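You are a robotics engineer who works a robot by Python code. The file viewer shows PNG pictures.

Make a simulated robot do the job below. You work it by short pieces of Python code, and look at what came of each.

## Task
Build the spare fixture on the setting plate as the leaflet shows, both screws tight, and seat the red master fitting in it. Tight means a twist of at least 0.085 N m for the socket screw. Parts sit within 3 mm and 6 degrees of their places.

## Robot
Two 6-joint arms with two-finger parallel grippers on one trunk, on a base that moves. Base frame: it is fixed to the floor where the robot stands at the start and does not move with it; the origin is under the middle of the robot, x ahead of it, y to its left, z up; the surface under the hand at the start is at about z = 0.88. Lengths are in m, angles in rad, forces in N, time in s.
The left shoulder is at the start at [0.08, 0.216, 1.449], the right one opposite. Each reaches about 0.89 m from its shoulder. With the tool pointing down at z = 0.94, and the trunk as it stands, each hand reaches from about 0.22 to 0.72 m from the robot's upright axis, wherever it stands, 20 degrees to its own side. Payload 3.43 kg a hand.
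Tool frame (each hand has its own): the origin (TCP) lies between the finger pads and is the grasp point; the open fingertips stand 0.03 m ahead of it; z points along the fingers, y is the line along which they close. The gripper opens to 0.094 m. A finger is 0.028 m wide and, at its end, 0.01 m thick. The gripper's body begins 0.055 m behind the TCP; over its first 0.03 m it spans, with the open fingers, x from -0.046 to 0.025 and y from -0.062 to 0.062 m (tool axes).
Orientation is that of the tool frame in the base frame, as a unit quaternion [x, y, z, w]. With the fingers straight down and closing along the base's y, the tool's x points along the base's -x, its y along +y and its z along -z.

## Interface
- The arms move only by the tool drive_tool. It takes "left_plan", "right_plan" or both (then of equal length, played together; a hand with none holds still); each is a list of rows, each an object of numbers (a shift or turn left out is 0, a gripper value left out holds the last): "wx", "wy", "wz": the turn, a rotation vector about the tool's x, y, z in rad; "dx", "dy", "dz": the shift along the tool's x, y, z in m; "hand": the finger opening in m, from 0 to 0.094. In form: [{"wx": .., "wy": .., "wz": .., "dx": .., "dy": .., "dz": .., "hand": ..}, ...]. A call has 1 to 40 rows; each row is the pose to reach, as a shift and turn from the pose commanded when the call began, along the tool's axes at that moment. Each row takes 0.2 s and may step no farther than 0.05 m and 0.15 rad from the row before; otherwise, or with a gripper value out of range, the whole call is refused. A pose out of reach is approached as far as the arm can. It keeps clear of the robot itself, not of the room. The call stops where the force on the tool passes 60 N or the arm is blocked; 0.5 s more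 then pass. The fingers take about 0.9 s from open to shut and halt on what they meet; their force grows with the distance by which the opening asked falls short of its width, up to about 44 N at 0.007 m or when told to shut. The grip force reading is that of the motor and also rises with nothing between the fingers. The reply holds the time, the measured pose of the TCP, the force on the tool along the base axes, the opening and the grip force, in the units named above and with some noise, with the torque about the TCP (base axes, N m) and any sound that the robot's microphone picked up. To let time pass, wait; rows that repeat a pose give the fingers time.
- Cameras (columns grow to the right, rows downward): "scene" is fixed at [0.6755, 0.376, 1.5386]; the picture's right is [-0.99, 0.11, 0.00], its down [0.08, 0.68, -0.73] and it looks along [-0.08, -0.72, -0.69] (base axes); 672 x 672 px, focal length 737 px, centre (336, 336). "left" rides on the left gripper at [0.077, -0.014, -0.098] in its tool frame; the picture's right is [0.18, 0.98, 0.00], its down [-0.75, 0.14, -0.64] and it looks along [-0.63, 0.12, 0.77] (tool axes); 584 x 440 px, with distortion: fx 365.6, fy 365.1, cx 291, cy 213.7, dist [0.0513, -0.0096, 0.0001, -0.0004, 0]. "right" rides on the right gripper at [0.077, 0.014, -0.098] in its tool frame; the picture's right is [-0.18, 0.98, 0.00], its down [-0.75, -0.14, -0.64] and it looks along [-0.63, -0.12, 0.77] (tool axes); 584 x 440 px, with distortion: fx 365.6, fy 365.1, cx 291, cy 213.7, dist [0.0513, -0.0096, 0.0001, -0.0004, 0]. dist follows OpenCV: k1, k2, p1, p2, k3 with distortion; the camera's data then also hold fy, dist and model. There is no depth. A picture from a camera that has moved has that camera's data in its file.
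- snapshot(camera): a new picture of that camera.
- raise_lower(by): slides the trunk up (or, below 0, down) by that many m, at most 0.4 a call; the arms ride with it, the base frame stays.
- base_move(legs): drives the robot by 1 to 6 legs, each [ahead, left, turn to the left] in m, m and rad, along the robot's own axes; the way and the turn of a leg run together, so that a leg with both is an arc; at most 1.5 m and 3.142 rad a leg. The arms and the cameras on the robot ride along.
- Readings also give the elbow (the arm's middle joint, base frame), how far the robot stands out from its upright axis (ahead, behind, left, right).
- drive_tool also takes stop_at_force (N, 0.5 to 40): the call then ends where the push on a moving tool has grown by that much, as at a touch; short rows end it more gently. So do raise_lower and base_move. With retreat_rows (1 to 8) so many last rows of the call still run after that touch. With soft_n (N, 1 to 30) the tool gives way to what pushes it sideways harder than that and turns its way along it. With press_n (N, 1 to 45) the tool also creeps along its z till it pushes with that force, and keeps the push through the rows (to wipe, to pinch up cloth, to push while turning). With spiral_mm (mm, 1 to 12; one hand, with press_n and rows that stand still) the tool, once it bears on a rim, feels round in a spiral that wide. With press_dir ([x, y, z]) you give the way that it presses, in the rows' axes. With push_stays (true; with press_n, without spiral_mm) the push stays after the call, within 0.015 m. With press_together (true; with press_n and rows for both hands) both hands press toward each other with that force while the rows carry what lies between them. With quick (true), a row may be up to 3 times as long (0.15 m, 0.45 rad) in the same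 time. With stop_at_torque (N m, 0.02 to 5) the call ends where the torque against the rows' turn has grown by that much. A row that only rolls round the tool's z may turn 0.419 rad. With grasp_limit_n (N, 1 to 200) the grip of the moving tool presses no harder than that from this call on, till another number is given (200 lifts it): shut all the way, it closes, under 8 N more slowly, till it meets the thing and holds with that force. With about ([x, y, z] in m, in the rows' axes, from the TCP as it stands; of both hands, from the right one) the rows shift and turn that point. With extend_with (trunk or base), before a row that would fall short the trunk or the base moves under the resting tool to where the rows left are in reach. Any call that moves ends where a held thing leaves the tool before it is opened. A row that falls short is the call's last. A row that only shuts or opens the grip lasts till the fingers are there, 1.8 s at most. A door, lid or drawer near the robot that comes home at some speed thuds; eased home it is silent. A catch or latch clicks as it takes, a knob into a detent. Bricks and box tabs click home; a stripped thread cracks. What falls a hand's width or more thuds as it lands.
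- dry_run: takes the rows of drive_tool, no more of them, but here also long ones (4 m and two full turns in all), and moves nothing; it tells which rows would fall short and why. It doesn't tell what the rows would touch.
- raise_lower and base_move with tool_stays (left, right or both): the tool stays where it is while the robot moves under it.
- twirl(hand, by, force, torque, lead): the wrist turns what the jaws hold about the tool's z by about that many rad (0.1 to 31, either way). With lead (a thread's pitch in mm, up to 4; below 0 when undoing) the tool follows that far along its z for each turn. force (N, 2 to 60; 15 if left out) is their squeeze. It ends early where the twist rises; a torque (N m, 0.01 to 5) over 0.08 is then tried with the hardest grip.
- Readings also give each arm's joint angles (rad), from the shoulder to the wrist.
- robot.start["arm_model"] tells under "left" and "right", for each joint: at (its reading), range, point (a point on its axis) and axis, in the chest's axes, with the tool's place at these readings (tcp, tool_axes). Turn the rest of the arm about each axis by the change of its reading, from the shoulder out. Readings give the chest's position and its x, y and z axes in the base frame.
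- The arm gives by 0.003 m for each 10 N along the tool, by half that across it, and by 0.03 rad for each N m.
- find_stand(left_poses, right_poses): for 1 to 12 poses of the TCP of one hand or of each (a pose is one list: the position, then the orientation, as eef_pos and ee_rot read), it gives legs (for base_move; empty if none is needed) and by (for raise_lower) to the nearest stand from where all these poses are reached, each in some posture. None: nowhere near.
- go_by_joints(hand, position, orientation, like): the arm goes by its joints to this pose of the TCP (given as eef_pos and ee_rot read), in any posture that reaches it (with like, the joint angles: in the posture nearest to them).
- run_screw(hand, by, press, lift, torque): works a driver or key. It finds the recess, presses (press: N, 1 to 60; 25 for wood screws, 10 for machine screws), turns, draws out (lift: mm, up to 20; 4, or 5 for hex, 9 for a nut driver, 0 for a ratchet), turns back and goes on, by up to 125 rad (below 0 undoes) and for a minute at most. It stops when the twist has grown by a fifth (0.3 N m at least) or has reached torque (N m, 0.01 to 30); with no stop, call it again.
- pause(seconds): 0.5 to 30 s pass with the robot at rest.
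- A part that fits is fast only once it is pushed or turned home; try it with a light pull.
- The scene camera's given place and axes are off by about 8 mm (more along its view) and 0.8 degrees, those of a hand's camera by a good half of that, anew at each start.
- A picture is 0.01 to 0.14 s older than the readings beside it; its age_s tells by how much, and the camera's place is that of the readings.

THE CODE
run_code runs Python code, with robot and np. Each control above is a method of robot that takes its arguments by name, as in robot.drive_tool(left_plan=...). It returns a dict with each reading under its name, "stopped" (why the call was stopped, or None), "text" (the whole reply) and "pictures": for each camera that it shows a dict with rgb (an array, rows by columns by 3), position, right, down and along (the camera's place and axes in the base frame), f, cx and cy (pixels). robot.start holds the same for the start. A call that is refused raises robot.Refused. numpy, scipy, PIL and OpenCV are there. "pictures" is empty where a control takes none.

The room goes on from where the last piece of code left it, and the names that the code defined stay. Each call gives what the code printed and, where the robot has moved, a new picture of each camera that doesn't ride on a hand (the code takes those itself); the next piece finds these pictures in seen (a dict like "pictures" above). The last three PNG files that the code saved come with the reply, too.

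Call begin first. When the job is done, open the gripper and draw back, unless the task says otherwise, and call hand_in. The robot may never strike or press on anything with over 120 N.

Request:
begin()

```text
The code runs in /workdir/runs/start0.
t: 0.0
left_eef_pos: [0.6357, -0.0362, 1.1472]
left_ee_rot: [0.0, 1.0, 0.0, 0.0]
left_contact_force: [0.2, 0.7, 0.7]
left_wrist_torque: [0.01, 0.01, 0.0]
left_grip_width: 0.0943
left_grip_force: 0.1
left_joint angles: [-0.426, 0.901, 0.0, 1.101, 0.0, -2.004, 0.426]
left_elbow: [0.3586, 0.0882, 1.2528]
right_eef_pos: [0.4999, -0.3955, 0.9985]
right_ee_rot: [0.001, 1.0, 0.0, 0.0]
right_contact_force: [0.0, 0.1, 0.2]
right_wrist_torque: [0.02, -0.04, -0.02]
right_grip_width: 0.0937
right_grip_force: 0.1
right_joint angles: [0.405, 0.323, 0.0, 1.644, 0.0, -1.967, -0.405]
right_elbow: [0.2192, -0.276, 1.116]
trunk travel left (down, up): [-0.78, 0.06]
robot x, y, heading: [0.0027, -0.001, 0.002]
stands out: [0.689, 0.332, 0.308, 0.458]
chest position: [0.001, -0.0009, 1.448]
chest axes: [[1.0, 0.0, -0.0003], [0.0, 1.0, 0.0001], [0.0003, -0.0001, 1.0]]
at 0 s; pictures: scene
```

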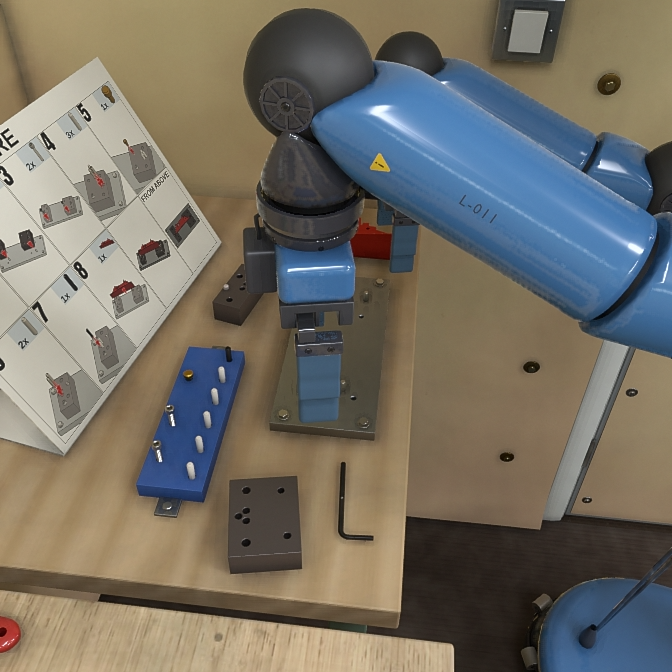

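```python
from PIL import Image
import cv2
print({k:(v if k not in('pictures','text') else None) for k,v in robot.start.items()})
for c in ['left','right']:
    r=robot.snapshot(camera=c)
    p=r['pictures'][c]
    print({k:v for k,v in p.items() if k!='rgb'})
    Image.fromarray(p['rgb']).save(c+'.png')
p=robot.start['pictures']['scene']
print({k:v for k,v in p.items() if k!='rgb'})
```

```text
{'stopped': None, 'text': None, 't': 0.0, 'left_eef_pos': [0.6357, -0.0362, 1.1472], 'left_ee_rot': [0.0, 1.0, 0.0, 0.0], 'left_contact_force': [0.2, 0.7, 0.7], 'left_wrist_torque': [0.01, 0.01, 0.0], 'left_grip_width': 0.0943, 'left_grip_force': 0.1, 'left_joint angles': [-0.426, 0.901, 0.0, 1.101, 0.0, -2.004, 0.426], 'left_elbow': [0.3586, 0.0882, 1.2528], 'right_eef_pos': [0.4999, -0.3955, 0.9985], 'right_ee_rot': [0.001, 1.0, 0.0, 0.0], 'right_contact_force': [0.0, 0.1, 0.2], 'right_wrist_torque': [0.02, -0.04, -0.02], 'right_grip_width': 0.0937, 'right_grip_force': 0.1, 'right_joint angles': [0.405, 0.323, 0.0, 1.644, 0.0, -1.967, -0.405], 'right_elbow': [0.2192, -0.276, 1.116], 'trunk travel left (down, up)': [-0.78, 0.06], 'robot x, y, heading': [0.0027, -0.001, 0.002], 'stands out': [0.689, 0.332, 0.308, 0.458], 'chest position': [0.001, -0.0009, 1.448], 'chest axes': [[1.0, 0.0, -0.0003], [0.0, 1.0, 0.0001], [0.0003, -0.0001, 1.0]], 'pictures': None, 'arm_model': {'left': {'at': [-0.42551, 0.90094, 0.0, 1.10218, 0.0, -2.00311, 0.42551], 'range': [[-1.8675, 1.8675], [-1.15192, 2.16421], [0.0, 0.0], [0.03491, 2.56563], [-2.86234, 2.86234], [-2.00713, 2.00713], [-3.00197, 3.00197]], 'point': [[0.0796, 0.2158, 0.1021], [0.0796, 0.2158, 0.0002], [0.1572, 0.1806, -0.0673], [0.3594, 0.089, -0.1957], [0.4575, 0.0445, -0.1867], [0.6361, -0.0364, -0.0962], [0.6361, -0.0364, -0.1662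]], 'axis': [[-0.0003, 0.0001, 1.0], [-0.4127, -0.9109, 0.0], [0.0, 0.0, 0.0], [-0.4127, -0.9109, 0.0], [-0.827, 0.3747, -0.4192], [-0.4127, -0.9109, 0.0], [-0.0003, 0.0002, 1.0]], 'slides': [False, False, False, False, False, False, False], 'tcp': [0.6362, -0.0364, -0.3012], 'tool_axes': [[-1.0, 0.0, -0.0003], [0.0, 1.0, -0.0002], [0.0003, -0.0002, -1.0]]}, 'right': {'at': [0.40474, 0.32271, 0.0, 1.6441, 0.0, -1.96681, -0.40474], 'range': [[-1.8675, 1.8675], [-1.15192, 2.16421], [0.0, 0.0], [0.03491, 2.56563], [-2.86234, 2.86234], [-2.00713, 2.00713], [-3.00197, 3.00197]], 'point': [[0.0796, -0.2155, 0.1021], [0.0796, -0.2155, 0.0003], [0.1113, -0.2291, -0.1029], [0.2176, -0.2746, -0.3317], [0.3169, -0.3171, -0.3266], [0.5, -0.3956, -0.2432], [0.5, -0.3956, -0.3132]], 'axis': [[0.0003, -0.0001, -1.0], [-0.3938, -0.9192, 0.0], [0.0, 0.0, 0.0], [-0.3938, -0.9192, 0.0], [0.848, -0.3633, 0.386], [-0.3938, -0.9192, 0.0], [0.0003, -0.0002, -1.0]], 'slides': [False, False, False, False, False, False, False], 'tcp': [0.5001, -0.3956, -0.4482], 'tool_axes': [[-1.0, 0.0001, -0.0003], [0.0001, 1.0, -0.0002], [0.0003, -0.0002, -1.0]]}}}
{'position': array([ 0.5597, -0.0513,  1.2434]), 'right': array([-1.831e-01,  9.831e-01,  7.000e-04]), 'down': array([0.754 , 0.1399, 0.6418]), 'along': array([ 0.6308,  0.118 , -0.7669]), 'f': 365.6, 'cx': 291.0, 'cy': 213.7, 'fy': 365.1, 'dist': array([ 0.0513, -0.0096,  0.0001, -0.0004,  0.    ]), 'model': 'radial', 'age_s': 0.017}
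{'position': array([ 0.4245, -0.3815,  1.0963]), 'right': array([0.1859, 0.9826, 0.0015]), 'down': array([ 0.7537, -0.1435,  0.6413]), 'along': array([ 0.6303, -0.1181, -0.7673]), 'f': 365.6, 'cx': 291.0, 'cy': 213.7, 'fy': 365.1, 'dist': array([ 0.0513, -0.0096,  0.0001, -0.0004,  0.    ]), 'model': 'radial', 'age_s': 0.033}
{'position': array([0.6755, 0.376 , 1.5386]), 'right': array([-0.9935,  0.114 ,  0.    ]), 'down': array([ 0.0782,  0.6811, -0.728 ]), 'along': array([-0.083 , -0.7233, -0.6856]), 'f': 737.2, 'cx': 336.0, 'cy': 336.0, 'age_s': 0.045}
at 0 s; pictures: left.png, right.png
```

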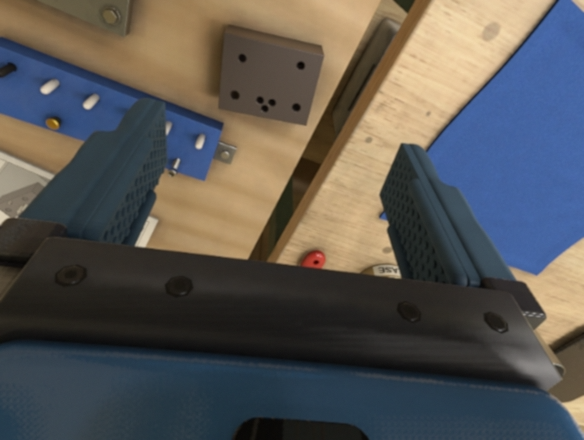

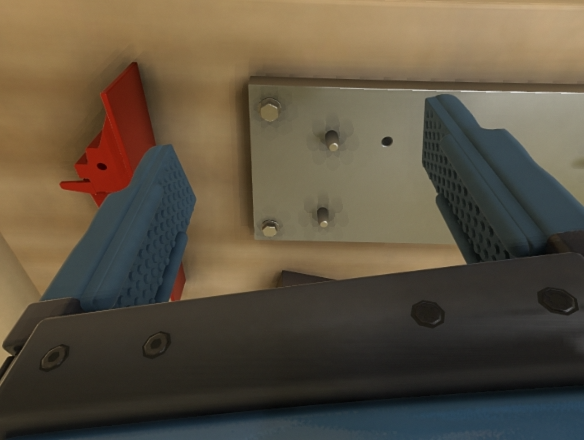

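```python
from scipy.spatial.transform import Rotation as Rot
import time
np.set_printoptions(precision=4,suppress=True)
def save(rgb,name,crop=None,s=1):
    im=Image.fromarray(rgb)
    if crop: im=im.crop(crop)
    if s!=1: im=im.resize((int(im.width*s),int(im.height*s)),Image.LANCZOS)
    im.save(name+'.png')
sc=robot.start['pictures']['scene']
save(sc['rgb'],'a',(0,40,240,470),3)
save(sc['rgb'],'b',(120,200,440,600),3)
```

```text
at 0 s; pictures: a.png, b.png
```

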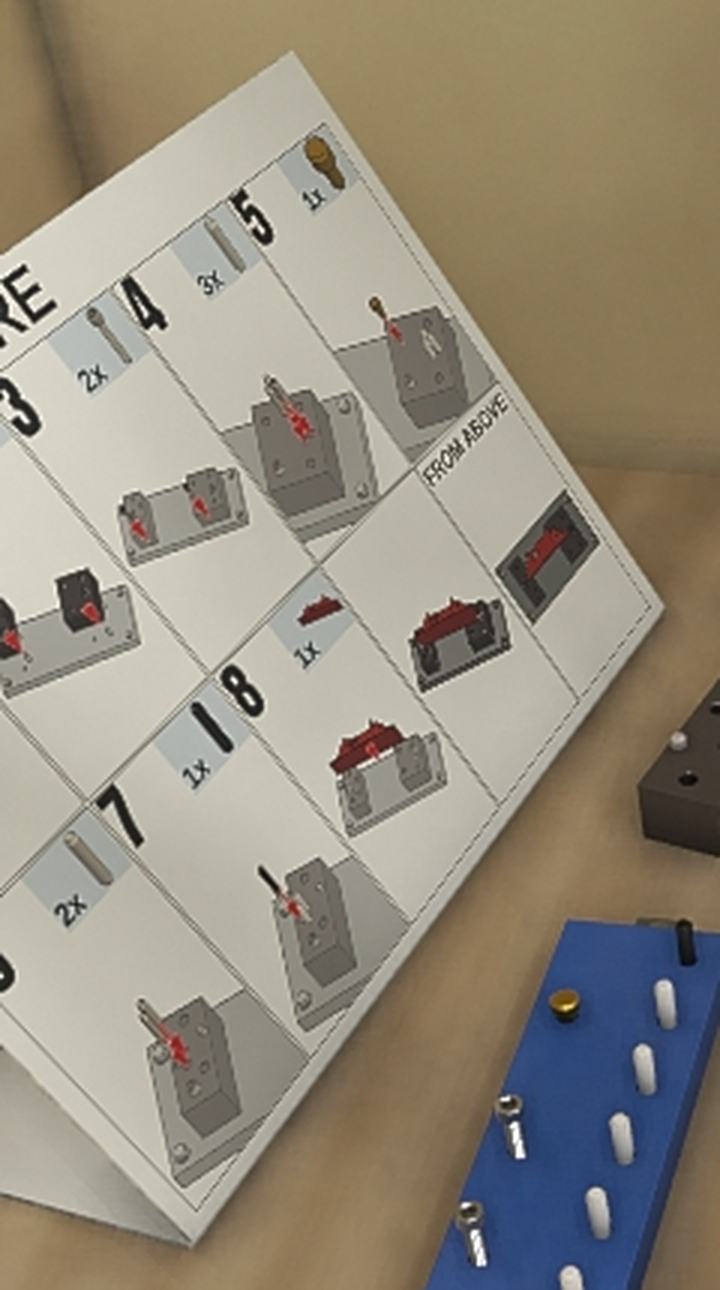

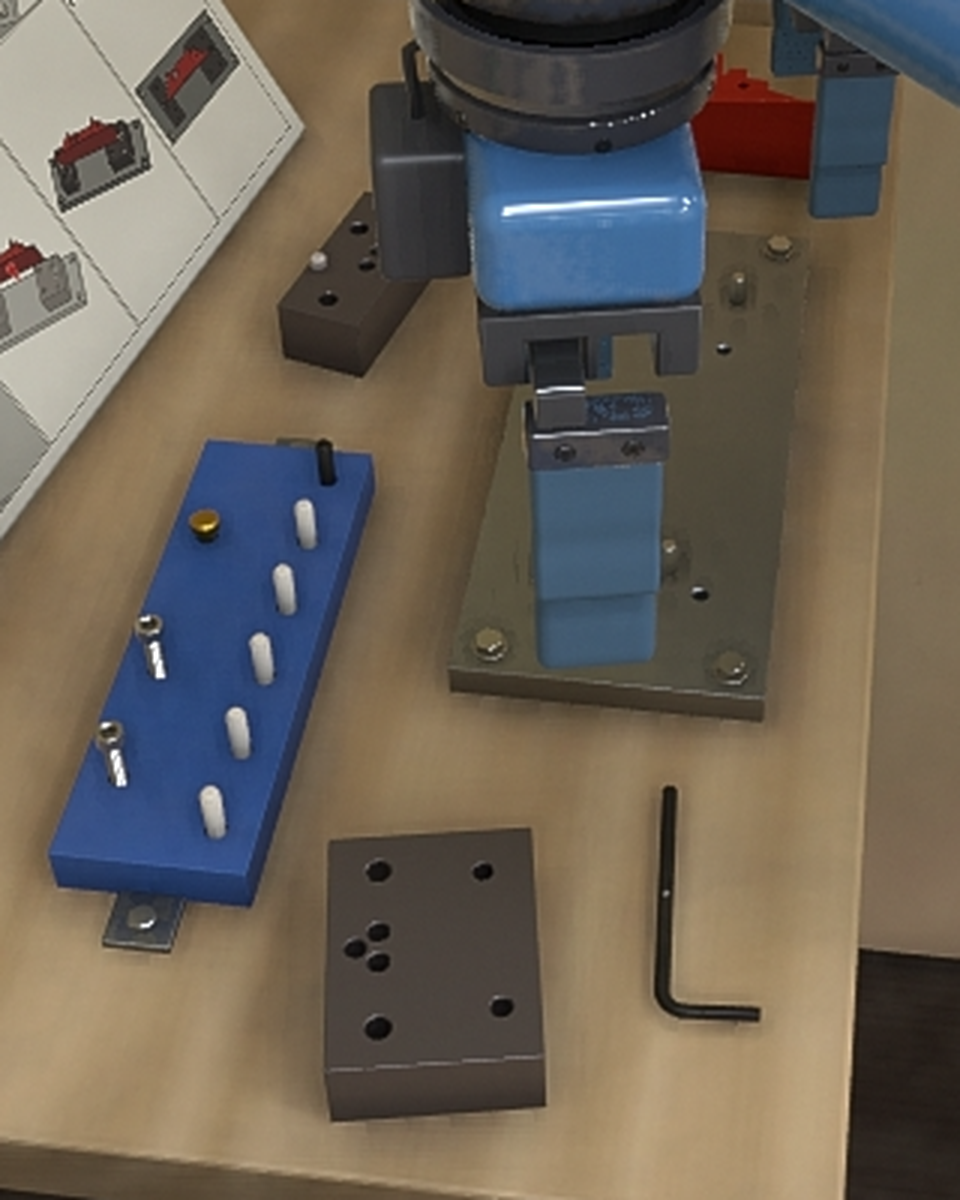

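```python
def ray(p,u,v):
    if 'dist' in p and p.get('dist') is not None:
        K=np.array([[p['f'],0,p['cx']],[0,p.get('fy',p['f']),p['cy']],[0,0,1]])
        x,y=cv2.undistortPoints(np.array([[[u,v]]],float),K,np.array(p['dist'],float))[0,0]
    else:
        x=(u-p['cx'])/p['f']; y=(v-p['cy'])/p['f']
    d=np.array(p['along'])+x*np.array(p['right'])+y*np.array(p['down'])
    return np.array(p['position']),d/np.linalg.norm(d)
def onz(p,u,v,z):
    o,d=ray(p,u,v); return o+d*(z-o[2])/d[2]
def proj(p,P):
    P=np.atleast_2d(P)-p['position']
    X=np.stack([P@p['right'],P@p['down'],P@p['along']],1)
    K=np.array([[p['f'],0,p['cx']],[0,p.get('fy',p['f']),p['cy']],[0,0,1]])
    d=np.array(p.get('dist',np.zeros(5)),float)
    return cv2.projectPoints(X,np.zeros(3),np.zeros(3),K,d)[0][:,0]
for n,(u,v,z) in dict(leafL=(64,455,.88),leafR=(222,243,.88),plate1=(270,430,.88),plate2=(374,439,.88),plate3=(389,280,.89),blkA=(265,515,.91),blkB=(240,290,.91),key1=(343,462,.88),key2=(342,537,.88),key3=(373,538,.88),rack1=(137,486,.9),rack2=(244,351,.9),red=(370,255,.88),tabcorner=(400,610,.88),tabfar=(420,200,.88)).items():
    print(n,onz(sc,u,v,z))
```

```text
leafL [ 0.9184 -0.1615  0.88  ]
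leafR [ 0.7429 -0.5411  0.88  ]
plate1 [ 0.689  -0.1711  0.88  ]
plate2 [ 0.5724 -0.1445  0.88  ]
plate3 [ 0.5105 -0.4131  0.89  ]
blkA [ 0.6986 -0.0387  0.91  ]
blkB [ 0.7162 -0.3905  0.91  ]
key1 [ 0.6112 -0.1166  0.88  ]
key2 [ 0.6235 -0.0238  0.88  ]
key3 [ 0.5926 -0.0191  0.88  ]
rack1 [ 0.8295 -0.0954  0.9   ]
rack2 [ 0.7143 -0.2838  0.9   ]
red [ 0.5261 -0.4863  0.88  ]
tabcorner [0.5789 0.059  0.88  ]
tabfar [ 0.4239 -0.6227  0.88  ]
at 0 s; pictures: none, as the robot has not moved
```

```python
S=dict(robot.start)
def upd(r):
    global S
    for k,v in r.items():
        if k not in('pictures',): S[k]=v
    return r
def pose(h):
    return np.array(S[h+'_eef_pos'],float),Rot.from_quat(S[h+'_ee_rot']).as_matrix()
R0=np.array([[-1,0,0],[0,1,0],[0,0,-1.]])
def Rz(a): return Rot.from_euler('z',a,degrees=True).as_matrix()
def Ry(a): return Rot.from_euler('y',a,degrees=True).as_matrix()
def Rx(a): return Rot.from_euler('x',a,degrees=True).as_matrix()
def RD(yaw,tilt=0,roll=0): # tilt>0: fingers point forward (along yaw)
    return Rz(yaw)@Ry(-tilt)@Rx(roll)@R0
def mkrows(p0,Ra,p1,Rb,step=0.03,astep=0.12,hand=None,n=None):
    d=Ra.T@(np.array(p1)-p0); w=Rot.from_matrix(Ra.T@Rb).as_rotvec()
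    if n is None: n=int(max(1,np.ceil(np.linalg.norm(d)/step),np.ceil(np.linalg.norm(w)/astep)))
    rows=[]
    for i in range(1,n+1):
        f=i/n
        r=dict(dx=d[0]*f,dy=d[1]*f,dz=d[2]*f,wx=w[0]*f,wy=w[1]*f,wz=w[2]*f)
        r={k:float(v) for k,v in r.items()}
        if hand is not None: r['hand']=float(hand)
        rows.append(r)
    return rows
def brief(h,r=None):
    p,R=pose(h)
    e=Rot.from_matrix(R@R0.T).as_euler('ZYX',degrees=True)
    print(h,'t=%.1f'%S['t'],'p',p,'ypr',np.round(e,2),'F',S[h+'_contact_force'],'T',S[h+'_wrist_torque'],'w',S[h+'_grip_width'],'gf',S[h+'_grip_force'],'stop:',S.get('stopped'))
def goto(h,p,R=None,step=0.03,astep=0.12,hand=None,quiet=False,**kw):
    p0,Ra=pose(h)
    if R is None: R=Ra
    rows=mkrows(p0,Ra,p,R,step,astep,hand)
    if len(rows)>40: rows=mkrows(p0,Ra,p,R,hand=hand,n=40)
    r=upd(robot.drive_tool(**{h+'_plan':rows},**kw))
    if not quiet: brief(h)
    return r
def dry(h,p,R):
    p0,Ra=pose(h)
    r=robot.dry_run(**{h+'_plan':mkrows(p0,Ra,p,R,0.04,0.14)}); print(r['text']); return r
PICS={}
def snap(c,name=None,s=1,rot=False):
    p=robot.snapshot(camera=c)['pictures'][c]
    if name:
        PICS[name]=p
        save(p['rgb'][::-1,::-1].copy() if rot else p['rgb'],name,None,s)
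    return p
r=goto('right',[0.42,-0.45,1.12],R0)
print(r['text'])
dry('left',[0.62,-0.22,1.13],RD(-25,35))
```

```text
right t=0.8 p [ 0.4914 -0.4027  1.0122] ypr [-0.11  0.    0.  ] F [0.2, 0.1, 0.5] T [0.03, 0.01, -0.01] w 0.0937 gf 0.0 stop: None
t: 0.8
left_eef_pos: [0.6356, -0.0362, 1.1471]
left_ee_rot: [0.0, 1.0, 0.0, 0.0]
left_contact_force: [-0.1, -0.4, -0.2]
left_wrist_torque: [-0.01, 0.0, -0.02]
left_grip_width: 0.0943
left_grip_force: 0.1
left_joint angles: [-0.426, 0.901, 0.0, 1.103, 0.0, -2.004, 0.426]
left_elbow: [0.3586, 0.0882, 1.2528]
right_eef_pos: [0.4914, -0.4027, 1.0122]
right_ee_rot: [0.001, 1.0, 0.0, 0.0]
right_contact_force: [0.2, 0.1, 0.5]
right_wrist_torque: [0.03, 0.01, -0.01]
right_grip_width: 0.0937
right_grip_force: 0.0
right_joint angles: [0.428, 0.319, 0.0, 1.693, 0.0, -2.012, -0.428]
right_elbow: [0.2176, -0.276, 1.116]
right hand out of reach, approached as far as the arm can: row 1 (row 1: joint 5 at its end (1 is at the shoulder); short by 0.009 m and 0.0 rad)
right joints allow a turn about the tool's z of: [3.316, -2.443]
trunk travel left (down, up): [-0.78, 0.06]
robot x, y, heading: [0.0027, -0.001, 0.002]
stands out: [0.689, 0.332, 0.308, 0.465]
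chest position: [0.001, -0.0009, 1.448]
chest axes: [[1.0, 0.0, -0.0003], [0.0, 1.0, 0.0001], [0.0003, -0.0001, 1.0]]
every row is in reach
at 1 s; pictures: scene
```

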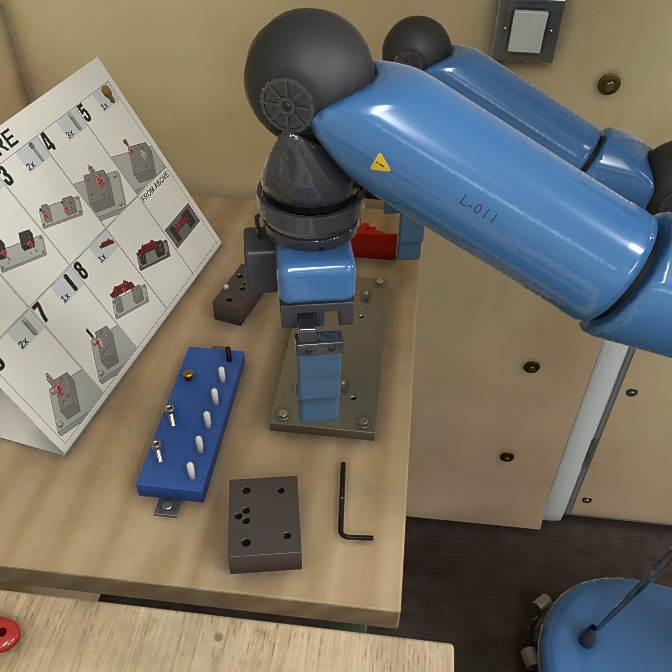

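```python
r=goto('left',[0.62,-0.22,1.13],RD(-25,35))
p=snap('left','l1',2,True)
```

```text
left t=2.8 p [ 0.6223 -0.2197  1.1294] ypr [-25.13 -35.02   0.18] F [-0.5, 0.4, -0.3] T [-0.01, -0.01, -0.02] w 0.0943 gf 0.0 stop: None
at 3 s; pictures: scene, l1.png
```

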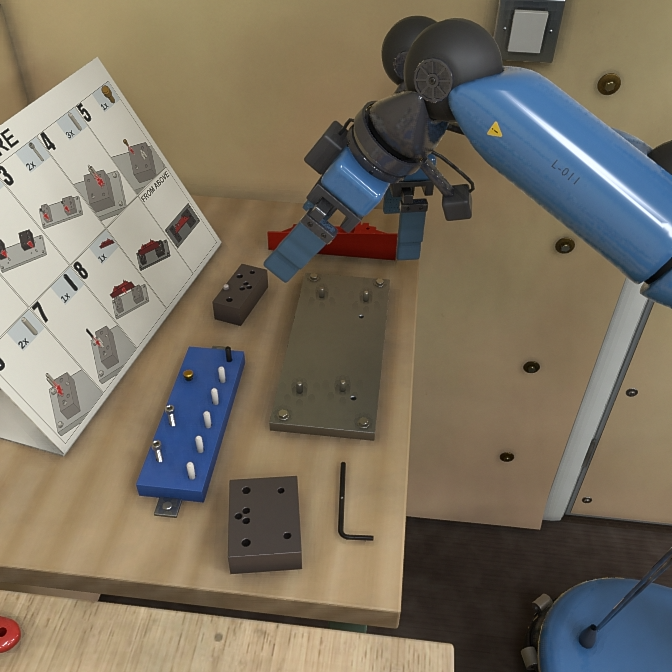

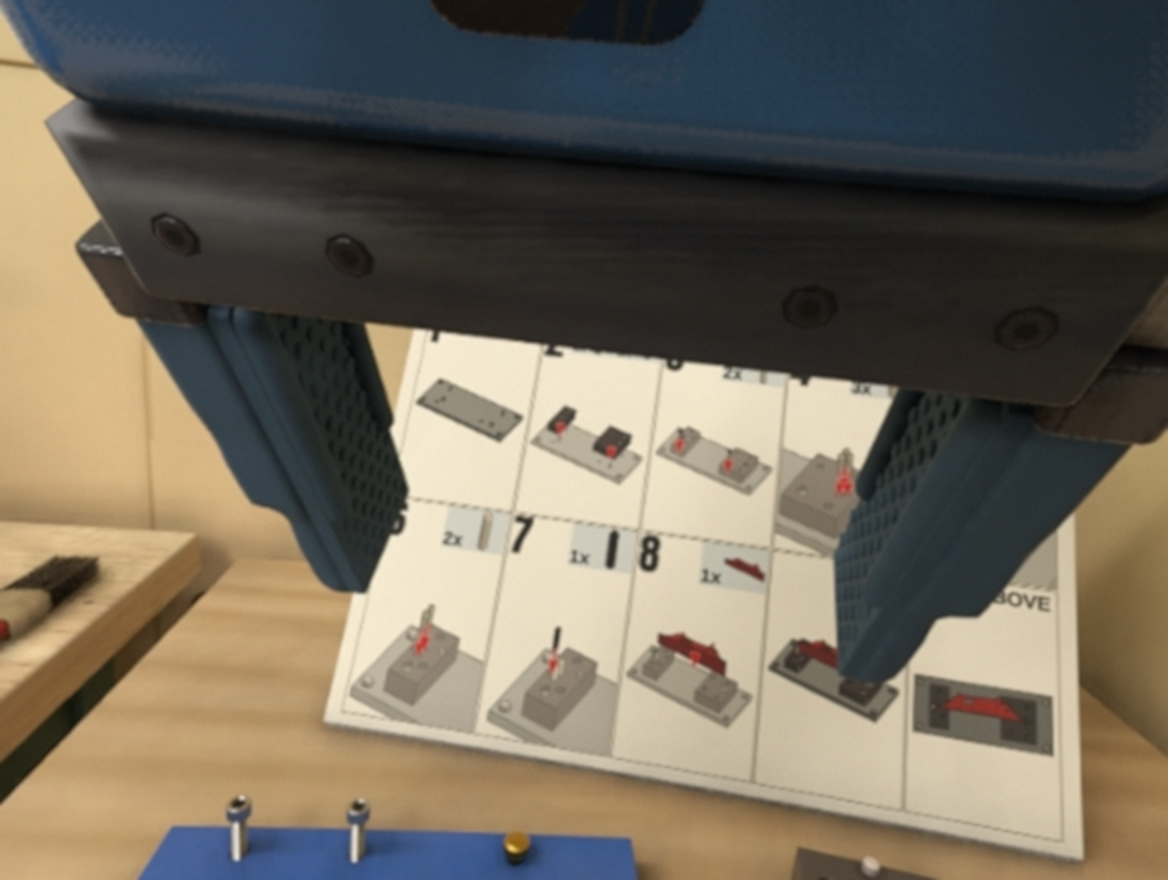

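```python
def tri(obs):
    A=np.zeros((3,3));b=np.zeros(3)
    rs=[]
    for p,u,v in obs:
        o,d=ray(p,u,v); M=np.eye(3)-np.outer(d,d); A+=M;b+=M@o; rs.append((o,d))
    X=np.linalg.solve(A,b)
    return X,np.array([np.linalg.norm(np.cross(X-o,d)) for o,d in rs])
l1=PICS['l1']
BL,e=tri([(sc,64,455),(l1,420.5,79)]);print(BL,e)
BR,e=tri([(sc,222,243),(l1,42.5,10.5)]);print(BR,e)
ex=(BR-BL);ex[2]=0;ex/=np.linalg.norm(ex)
o,d=ray(sc,99,58); TR=o+d*((BR-o)@ex)/(d@ex); print(TR,np.linalg.norm(TR-BR),np.linalg.norm(BR-BL))
ey=(TR-BR)/np.linalg.norm(TR-BR); nL=np.cross(ex,ey);print(ex,ey,nL)
```

```text
[ 0.9219 -0.1697  0.8688] [0.0008 0.0008]
[ 0.7446 -0.5634  0.8685] [0.0036 0.0036]
[ 0.879  -0.6239  1.1344] 0.30399464517194064 0.431778641249591
[-0.4106 -0.9118  0.    ] [ 0.4419 -0.199   0.8747] [-0.7976  0.3591  0.4846]
at 3 s; pictures: none, as the robot has not moved
```

```python
r=goto('left',[0.58,0.15,1.15],RD(0,35))
CAM={'left':dict(p=np.array([0.077,-0.014,-0.098])),'right':dict(p=np.array([0.077,0.014,-0.098]))}
def look_pose(h,target,dist,yaw,tilt,off=24):
    R=RD(yaw,tilt)
    dt=np.array([-np.sin(np.radians(off)),-CAM[h]['p'][1]/0.15,np.cos(np.radians(off))]);dt/=np.linalg.norm(dt)
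    c=np.array(target)-dist*(R@dt)
    return c-R@CAM[h]['p'],R
def leaf(a,b): return BL+ex*a+ey*b
P,R=look_pose('right',leaf(0.215,0.15),0.42,-24,38);print(P)
dry('right',P,R)
```

```text
left t=5.9 p [0.5789 0.1487 1.1477] ypr [  0.   -34.91   0.  ] F [-0.3, 0.2, 0.4] T [0.02, 0.02, -0.01] w 0.0943 gf 0.1 stop: None
[ 0.6833 -0.2717  1.1665]
every row is in reach
at 6 s; pictures: scene
```

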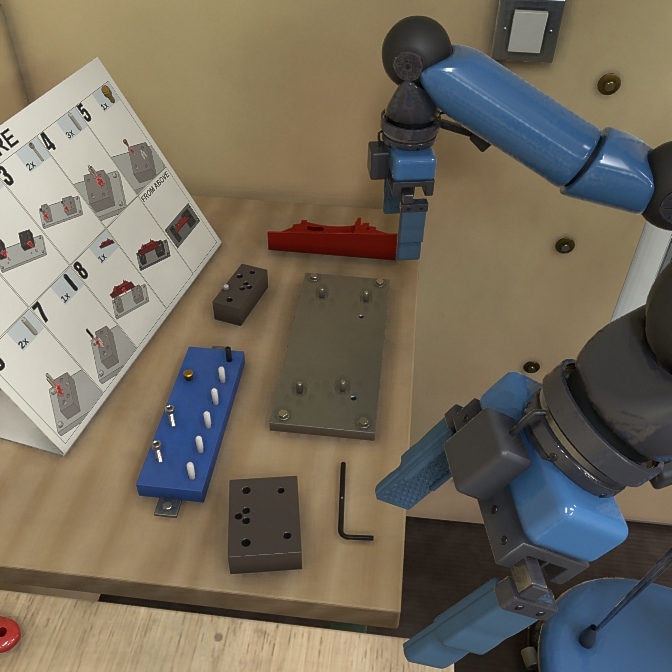

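```python
sc0=seen['scene']
r=goto('right',P,R)
def rect(p,a0,a1,b0,b1,ppm=3000):
    W=int((a1-a0)*ppm);H=int((b1-b0)*ppm)
    aa,bb=np.meshgrid(a0+np.arange(W)/ppm,b1-np.arange(H)/ppm)
    X=BL+aa.reshape(-1,1)*ex+bb.reshape(-1,1)*ey
    uv=fproj(p,X).reshape(H,W,2).astype(np.float32)
    return cv2.remap(p['rgb'],uv[...,0],uv[...,1],cv2.INTER_CUBIC)
def fproj(p,X):
    P=np.atleast_2d(X)-p['position']
    z=P@p['along'];x=P@p['right']/z;y=P@p['down']/z
    if p.get('dist') is not None:
        k1,k2,p1,p2,k3=p['dist'];r2=x*x+y*y;k=1+k1*r2+k2*r2*r2
        x,y=x*k+2*p1*x*y+p2*(r2+2*x*x),y*k+p1*(r2+2*y*y)+2*p2*x*y
    return np.stack([p['f']*x+p['cx'],p.get('fy',p['f'])*y+p['cy']],1)
p=snap('right','r1',2,True)
save(rect(p,0,0.43,0,0.304),'r1r')
```

```text
right t=8.4 p [ 0.6851 -0.2708  1.1665] ypr [-23.72 -37.99  -0.26] F [0.0, -0.6, 0.0] T [-0.03, 0.0, 0.01] w 0.0937 gf 0.1 stop: None
at 8 s; pictures: scene, r1.png, r1r.png
```

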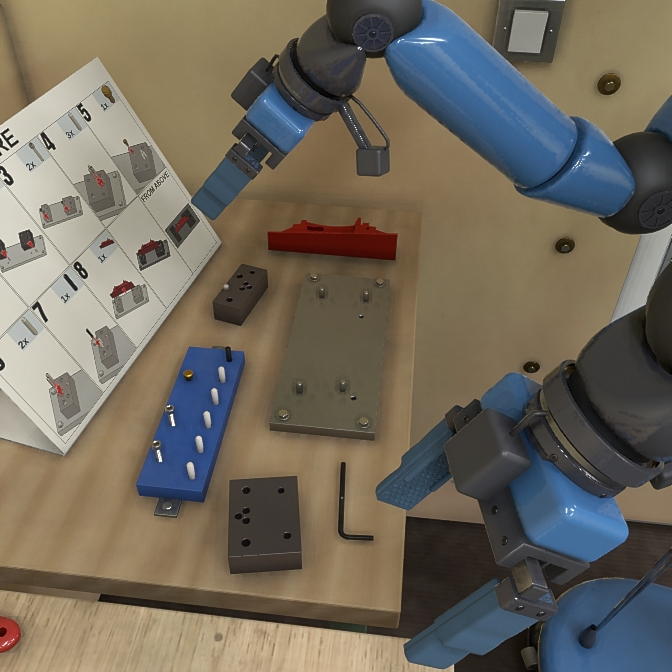

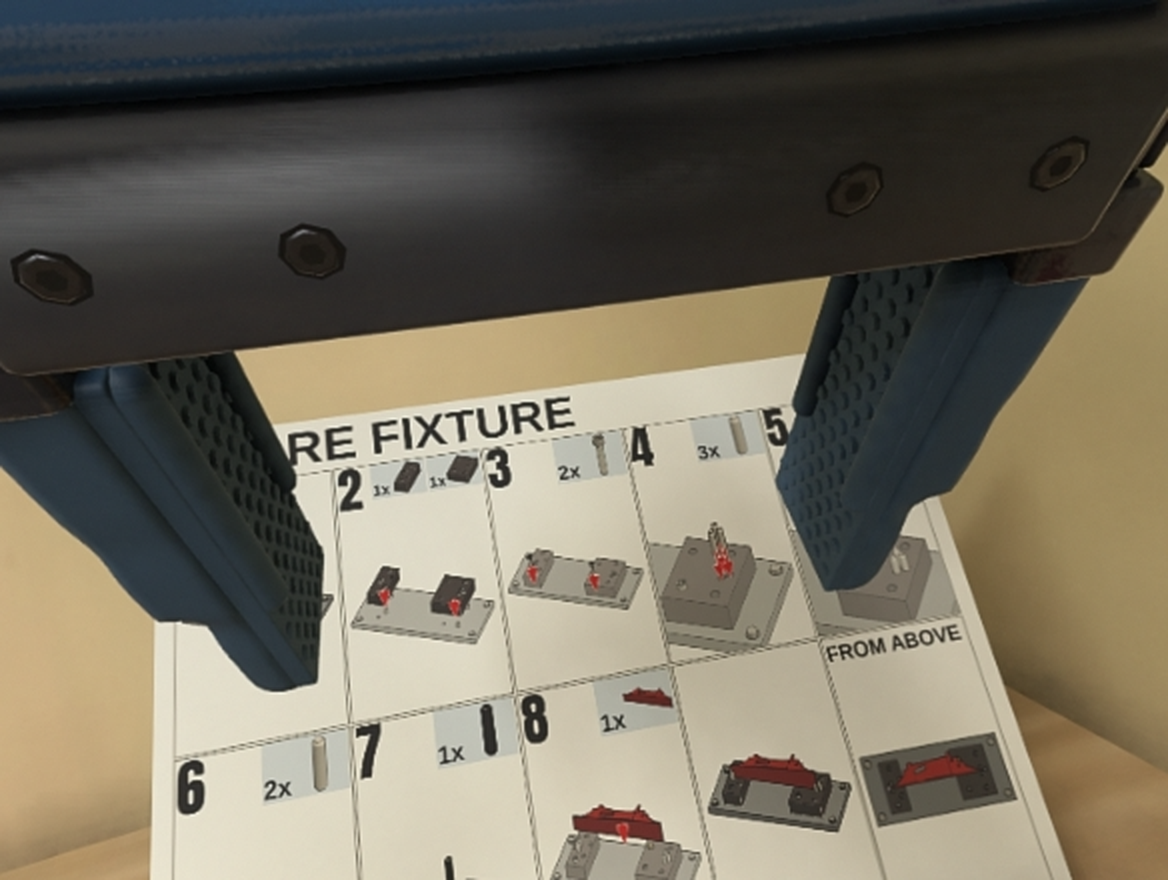

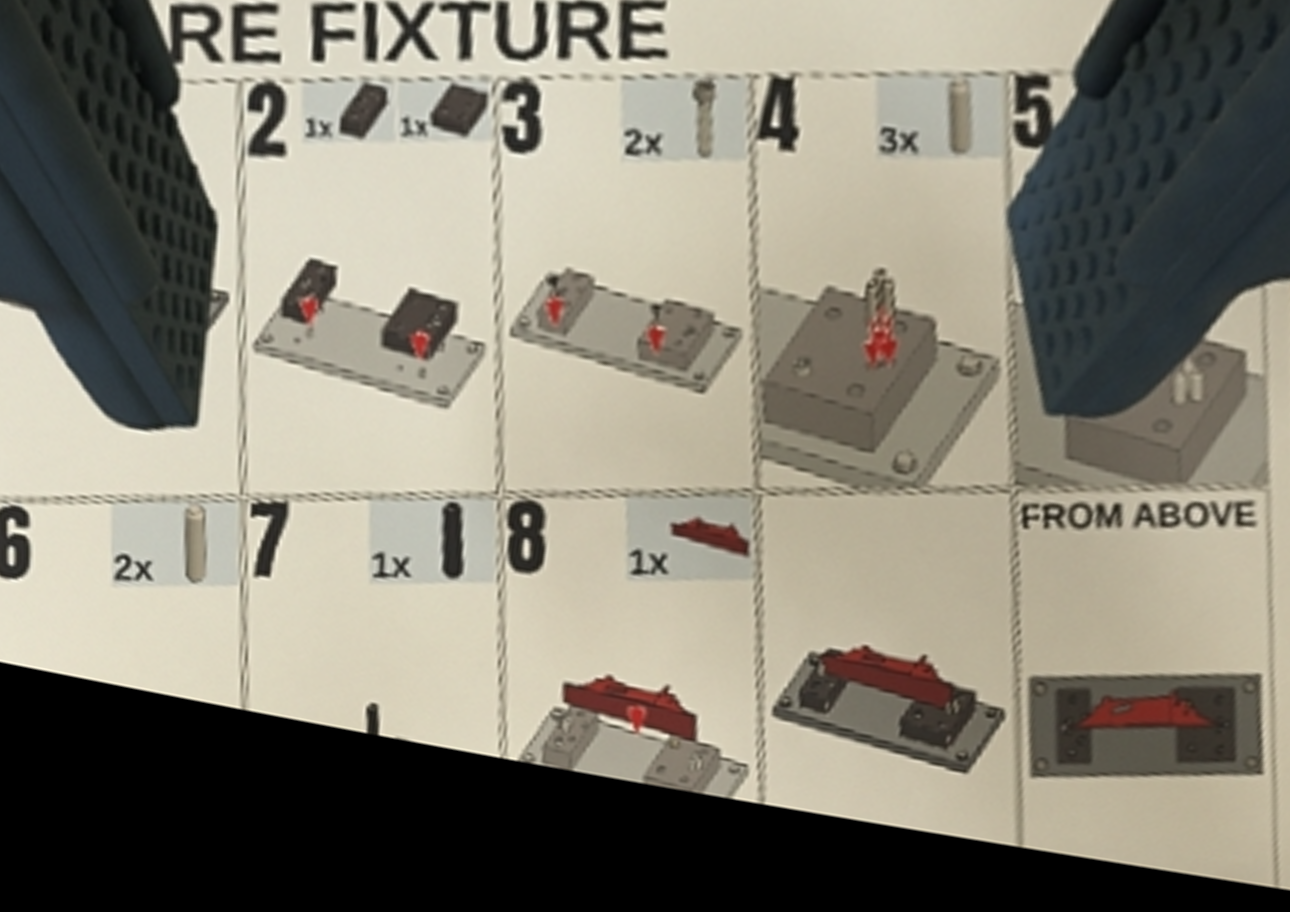

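```python
cells={1:(0.04,0.195),2:(0.125,0.195),3:(0.21,0.195),4:(0.295,0.185),5:(0.38,0.185),6:(0.04,0.055),7:(0.125,0.055),8:(0.21,0.06),9:(0.295,0.065),10:(0.38,0.062)}
for k,(a,b) in cells.items():
    P,R=look_pose('right',leaf(a,b),0.195,-24,33,28);print(k,P,((P+R[:,2]*0.03)-BL)@nL)
    dry('right',P,R)
```

```text
1 [ 0.9459 -0.2201  1.0933] 0.04500281864219372
right hand would fall short: row 5, 6, 7 (row 5: the arm is stretched; short by 0.016 m and 0.0 rad; no clear posture reaches the last pose from here; it does with the base 0.2 m ahead and 0.0 to the left; with extend_with the robot looks for a place from which the rows are in reach)
2 [ 0.911  -0.2976  1.0933] 0.04500281864219367
right hand would fall short: row 5, 6 (row 5: the arm is stretched; short by 0.021 m and 0.0 rad; no clear posture reaches the last pose from here; it does with the base 0.1 m ahead and 0.0 to the left and the trunk moved by -0.15; with extend_with the robot looks for a place from which the rows are in reach)
3 [ 0.8762 -0.3751  1.0933] 0.04500281864219372
right hand would fall short: row 6 (row 6: the arm is stretched; short by 0.038 m and 0.017 rad; no clear posture reaches the last pose from here; it does with the base 0.1 m ahead and 0.0 to the left; with extend_with the robot looks for a place from which the rows are in reach)
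4 [ 0.8368 -0.4506  1.0845] 0.04500281864219365
right hand would fall short: row 7 (row 7: the arm is stretched; short by 0.022 m and 0.0 rad; the last pose is in reach with the trunk moved by -0.1 m; with extend_with the robot looks for a place from which the rows are in reach)
5 [ 0.8019 -0.5281  1.0845] 0.045002818642193715
right hand would fall short: row 8 (row 8: the arm is stretched; short by 0.02 m and 0.0 rad; the last pose is in reach with the trunk moved by -0.1 m; with extend_with the robot looks for a place from which the rows are in reach)
6 [ 0.8841 -0.1922  0.9708] 0.045002818642193604
right hand would fall short: row 6, 7, 8 (row 6: the arm is stretched; short by 0.012 m and 0.0 rad; no clear posture reaches the last pose from here; it does with the base 0.1 m ahead and 0.0 to the left and the trunk moved by -0.15; with extend_with the robot looks for a place from which the rows are in reach)
7 [ 0.8492 -0.2697  0.9708] 0.04500281864219356
right hand would fall short: row 6, 7 (row 6: the arm is stretched; short by 0.012 m and 0.0 rad; the last pose is in reach with the trunk moved by -0.15 m; with extend_with the robot looks for a place from which the rows are in reach)
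8 [ 0.8165 -0.3482  0.9752] 0.045002818642193625
right hand would fall short: row 7 (row 7: the arm is stretched; short by 0.022 m and 0.0 rad; the last pose is in reach with the trunk moved by -0.05 m; with extend_with the robot looks for a place from which the rows are in reach)
9 [ 0.7838 -0.4267  0.9796] 0.0450028186421935
right hand would fall short: row 7 (row 7: the arm is stretched; short by 0.004 m and 0.0 rad; the last pose is in reach with the trunk moved by -0.05 m; with extend_with the robot looks for a place from which the rows are in reach)
10 [ 0.7476 -0.5036  0.9769] 0.04500281864219361
every row is in reach
at 8 s; pictures: scene
```

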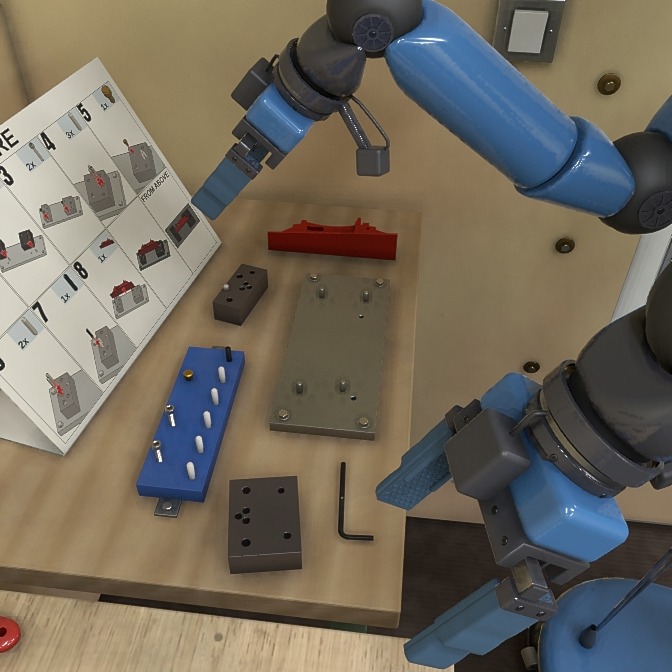

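```python
print(onz(sc,453,645,0.9),onz(sc,525,640,0.2),onz(sc,525,640,0.1),onz(sc,540,528,0.0),onz(sc,410,517,0.0))
dry('left',[0.33,0.12,0.98],RD(-20,-5))
```

```text
[0.5415 0.1055 0.9   ] [ 0.2607 -0.1851  0.2   ] [ 0.2297 -0.227   0.1   ] [ 0.0821 -0.5282  0.    ] [ 0.3844 -0.5935  0.    ]
left hand would fall short: row 5, 6, 7, 8 (row 5: joint 5 at its end (1 is at the shoulder); short by 0.009 m and 0.035 rad; the last pose is in reach with the trunk moved by 0.05 m; with extend_with the robot looks for a place from which the rows are in reach)
at 8 s; pictures: scene
```

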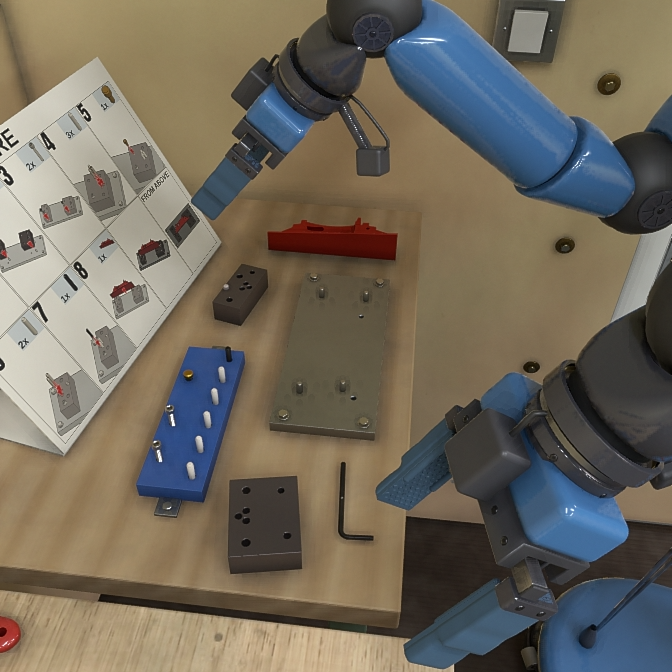

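```python
r=goto('left',[0.36,0.12,1.08],RD(-10,35))
r=goto('left',[0.33,0.10,0.96],RD(-20,3))
p=snap('left','l2',2,True)
```

```text
left t=10.4 p [0.3619 0.1224 1.082 ] ypr [-10.24 -35.3    0.01] F [0.6, -0.9, -0.5] T [-0.02, -0.01, 0.01] w 0.0943 gf 0.2 stop: None
left t=11.8 p [0.3284 0.0953 0.9617] ypr [-19.8   -2.75  -0.45] F [0.4, 0.9, -0.3] T [-0.02, -0.04, 0.0] w 0.0943 gf 0.1 stop: None
at 12 s; pictures: scene, l2.png
```

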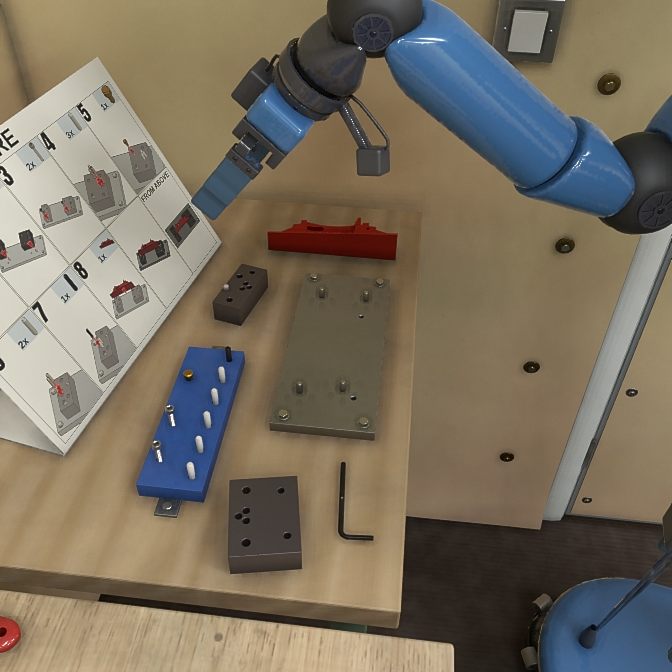

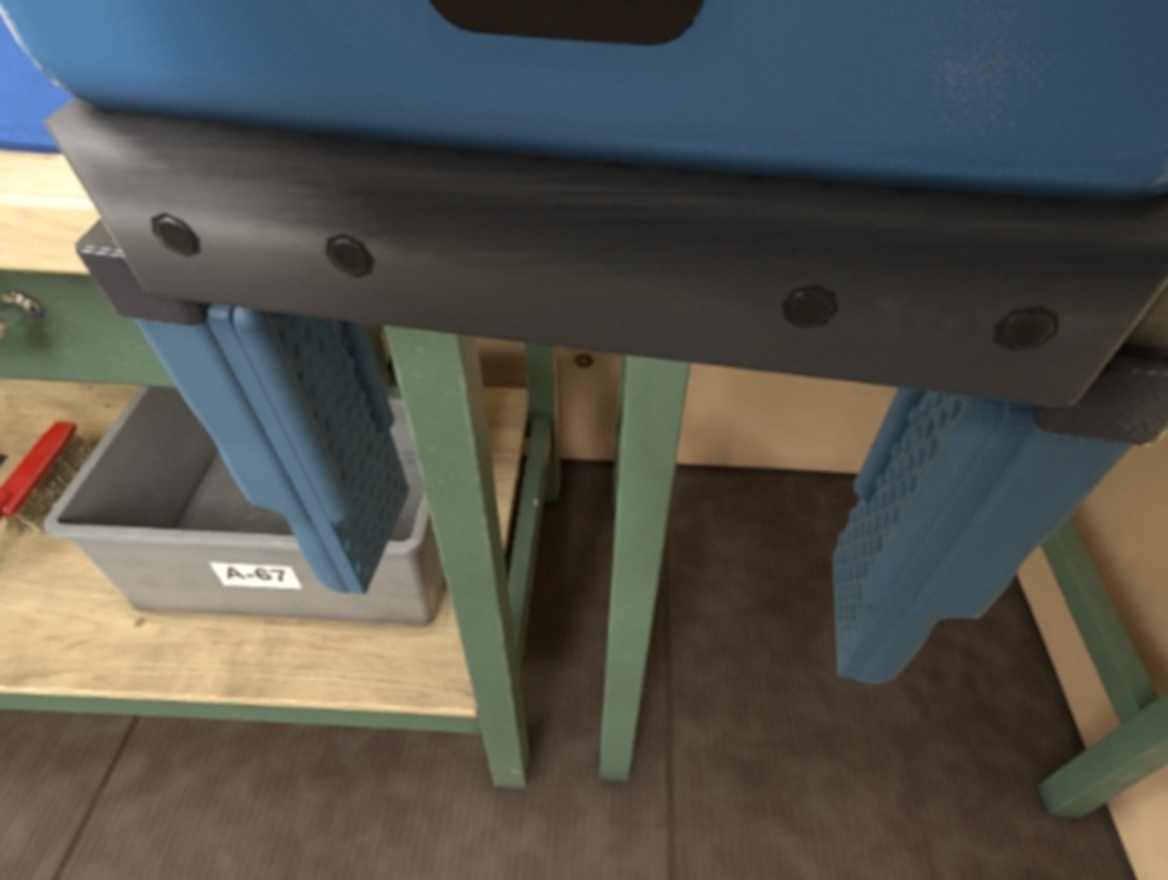

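```python
def un(u,v,s=2): return (583-(u+0.5)/s+0.5,439-(v+0.5)/s+0.5)
TY=-12.8
Rt=Rz(TY)
for q in [(510,787),(614,781),(1060,815),(0,710),(1130,870)]:
    X=onz(PICS['l2'],*un(*q),0);print(X,Rt.T@X)
print(Rt.T@np.array([0.5415,0.1055,0.9]))
for n,X in dict(plate1=[0.689,-0.1711,0],plate3=[0.5105,-0.4131,0],blkA=[0.6986,-0.0387,0],blkB=[0.7162,-0.3905,0],rack1=[0.8295,-0.0954,0],rack2=[0.7143,-0.2838,0],red=[0.526,-0.486,0],key=[0.62,-0.05,0]).items(): print(n,Rt.T@np.array(X))
```

```text
[0.5995 0.1379 0.    ] [0.554  0.2673 0.    ]
[ 0.5848 -0.0038  0.    ] [0.5711 0.1258 0.    ]
[ 0.4574 -0.5829  0.    ] [ 0.5751 -0.4671  0.    ]
[0.8264 0.8413 0.    ] [0.6195 1.0035 0.    ]
[ 0.3865 -0.6304  0.    ] [ 0.5166 -0.5291  0.    ]
[0.5047 0.2228 0.9   ]
plate1 [ 0.7098 -0.0142  0.    ]
plate3 [ 0.5893 -0.2897  0.    ]
blkA [0.6898 0.117  0.    ]
blkB [ 0.7849 -0.2221  0.    ]
rack1 [0.83   0.0907 0.    ]
rack2 [ 0.7594 -0.1185  0.    ]
red [ 0.6206 -0.3574  0.    ]
key [0.6157 0.0886 0.    ]
at 12 s; pictures: none, as the robot has not moved
```

```python
r=goto('left',[0.34,0.2,1.05],RD(0,35))
r=goto('left',[0.34,0.28,1.10],RD(0,40))
r=goto('right',[0.56,-0.26,1.167],RD(-24,38))
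r=upd(robot.base_move(legs=[[0.185,-0.042,0.0]]));print(r['text'])
```

```text
left t=13.6 p [0.3394 0.2009 1.0515] ypr [ -0.31 -35.06   0.22] F [-0.1, -0.6, 0.0] T [0.0, 0.01, 0.01] w 0.0943 gf 0.0 stop: None
left t=14.0 p [0.3398 0.2058 1.0512] ypr [ -0.27 -35.06   0.08] F [-0.5, -0.7, -0.3] T [0.03, 0.03, 0.03] w 0.0943 gf 0.0 stop: None
right t=15.6 p [ 0.5552 -0.2579  1.1672] ypr [-24.02 -38.07   0.6 ] F [-0.8, 1.0, 0.2] T [0.0, 0.05, 0.02] w 0.0937 gf 0.0 stop: None
t: 17.9
left_eef_pos: [0.5207, 0.1667, 1.0514]
left_ee_rot: [0.0, 0.952, 0.0, 0.305]
left_contact_force: [-0.8, -0.4, 1.1]
left_wrist_torque: [0.04, -0.02, 0.03]
left_grip_width: 0.0943
left_grip_force: 0.0
left_joint angles: [-0.061, -0.565, 0.0, 2.56, -0.037, -1.379, 0.054]
left_elbow: [0.0974, 0.1843, 1.123]
right_eef_pos: [0.7366, -0.2985, 1.1658]
right_ee_rot: [0.194, 0.925, -0.064, 0.32]
right_contact_force: [-1.0, -0.6, 0.9]
right_wrist_torque: [-0.05, -0.02, -0.01]
right_grip_width: 0.0937
right_grip_force: 0.1
right_joint angles: [-0.019, 0.257, 0.0, 2.19, -0.265, -1.819, 0.286]
right_elbow: [0.3898, -0.2521, 1.1061]
trunk travel left (down, up): [-0.78, 0.06]
robot x, y, heading: [0.1836, -0.0463, 0.003]
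stands out: [0.604, 0.363, 0.348, 0.349]
chest position: [0.18, -0.042, 1.4487]
chest axes: [[1.0, 0.0038, 0.0011], [-0.0038, 1.0, -0.0006], [-0.0011, 0.0006, 1.0]]
at 18 s; pictures: scene
```

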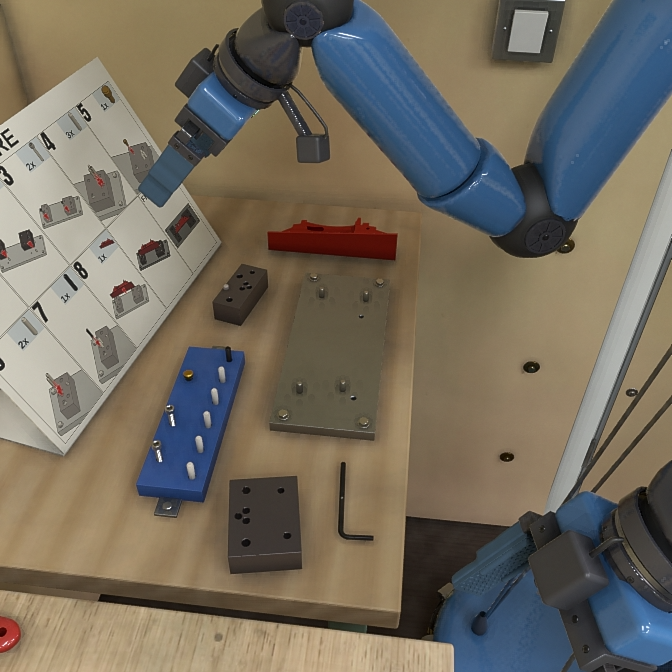

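```python
SKIP=('t:','left_','right_','trunk travel','robot x','stands out','chest ','left joints allow','right joints allow')
def extra(r):
    for l in r['text'].split('\n'):
        if l.strip() and not l.startswith(SKIP): print('   >>',l)
def goto(h,p,R=None,step=0.03,astep=0.12,hand=None,quiet=False,hold=0,**kw):
    p0,Ra=pose(h)
    if R is None: R=Ra
    rows=mkrows(p0,Ra,p,R,step,astep,hand)
    if len(rows)>40-hold: rows=mkrows(p0,Ra,p,R,hand=hand,n=40-hold)
    rows+= [dict(rows[-1]) for _ in range(hold)]
    r=upd(robot.drive_tool(**{h+'_plan':rows},**kw))
    if not quiet: brief(h)
    extra(r)
    return r
def cell(k,dist=0.195):
    a,b=cells[k]
    P,R=look_pose('right',leaf(a,b),dist,-24,33,28)
    goto('right',P,R,hold=2)
    p=snap('right');PICS['cell%d'%k]=p
    save(rect(p,a-0.055,a+0.055,b-0.05,b+0.05,9000),'cell%d'%k)
for k in (1,2,3): cell(k)
```

```text
right t=20.2 p [ 0.9441 -0.2217  1.0941] ypr [-24.25 -33.14   0.11] F [-0.9, 0.0, 0.4] T [0.01, -0.01, 0.03] w 0.0937 gf 0.1 stop: None
right t=21.4 p [ 0.9148 -0.2979  1.0939] ypr [-23.65 -32.68  -0.17] F [0.4, 0.4, 0.0] T [0.01, -0.01, 0.0] w 0.0937 gf 0.1 stop: None
right t=22.7 p [ 0.8772 -0.3744  1.0913] ypr [-24.12 -33.15   0.07] F [-0.2, -0.1, -0.2] T [0.03, 0.02, -0.01] w 0.0937 gf 0.0 stop: None
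at 23 s; pictures: scene, cell1.png, cell2.png, cell3.png
```

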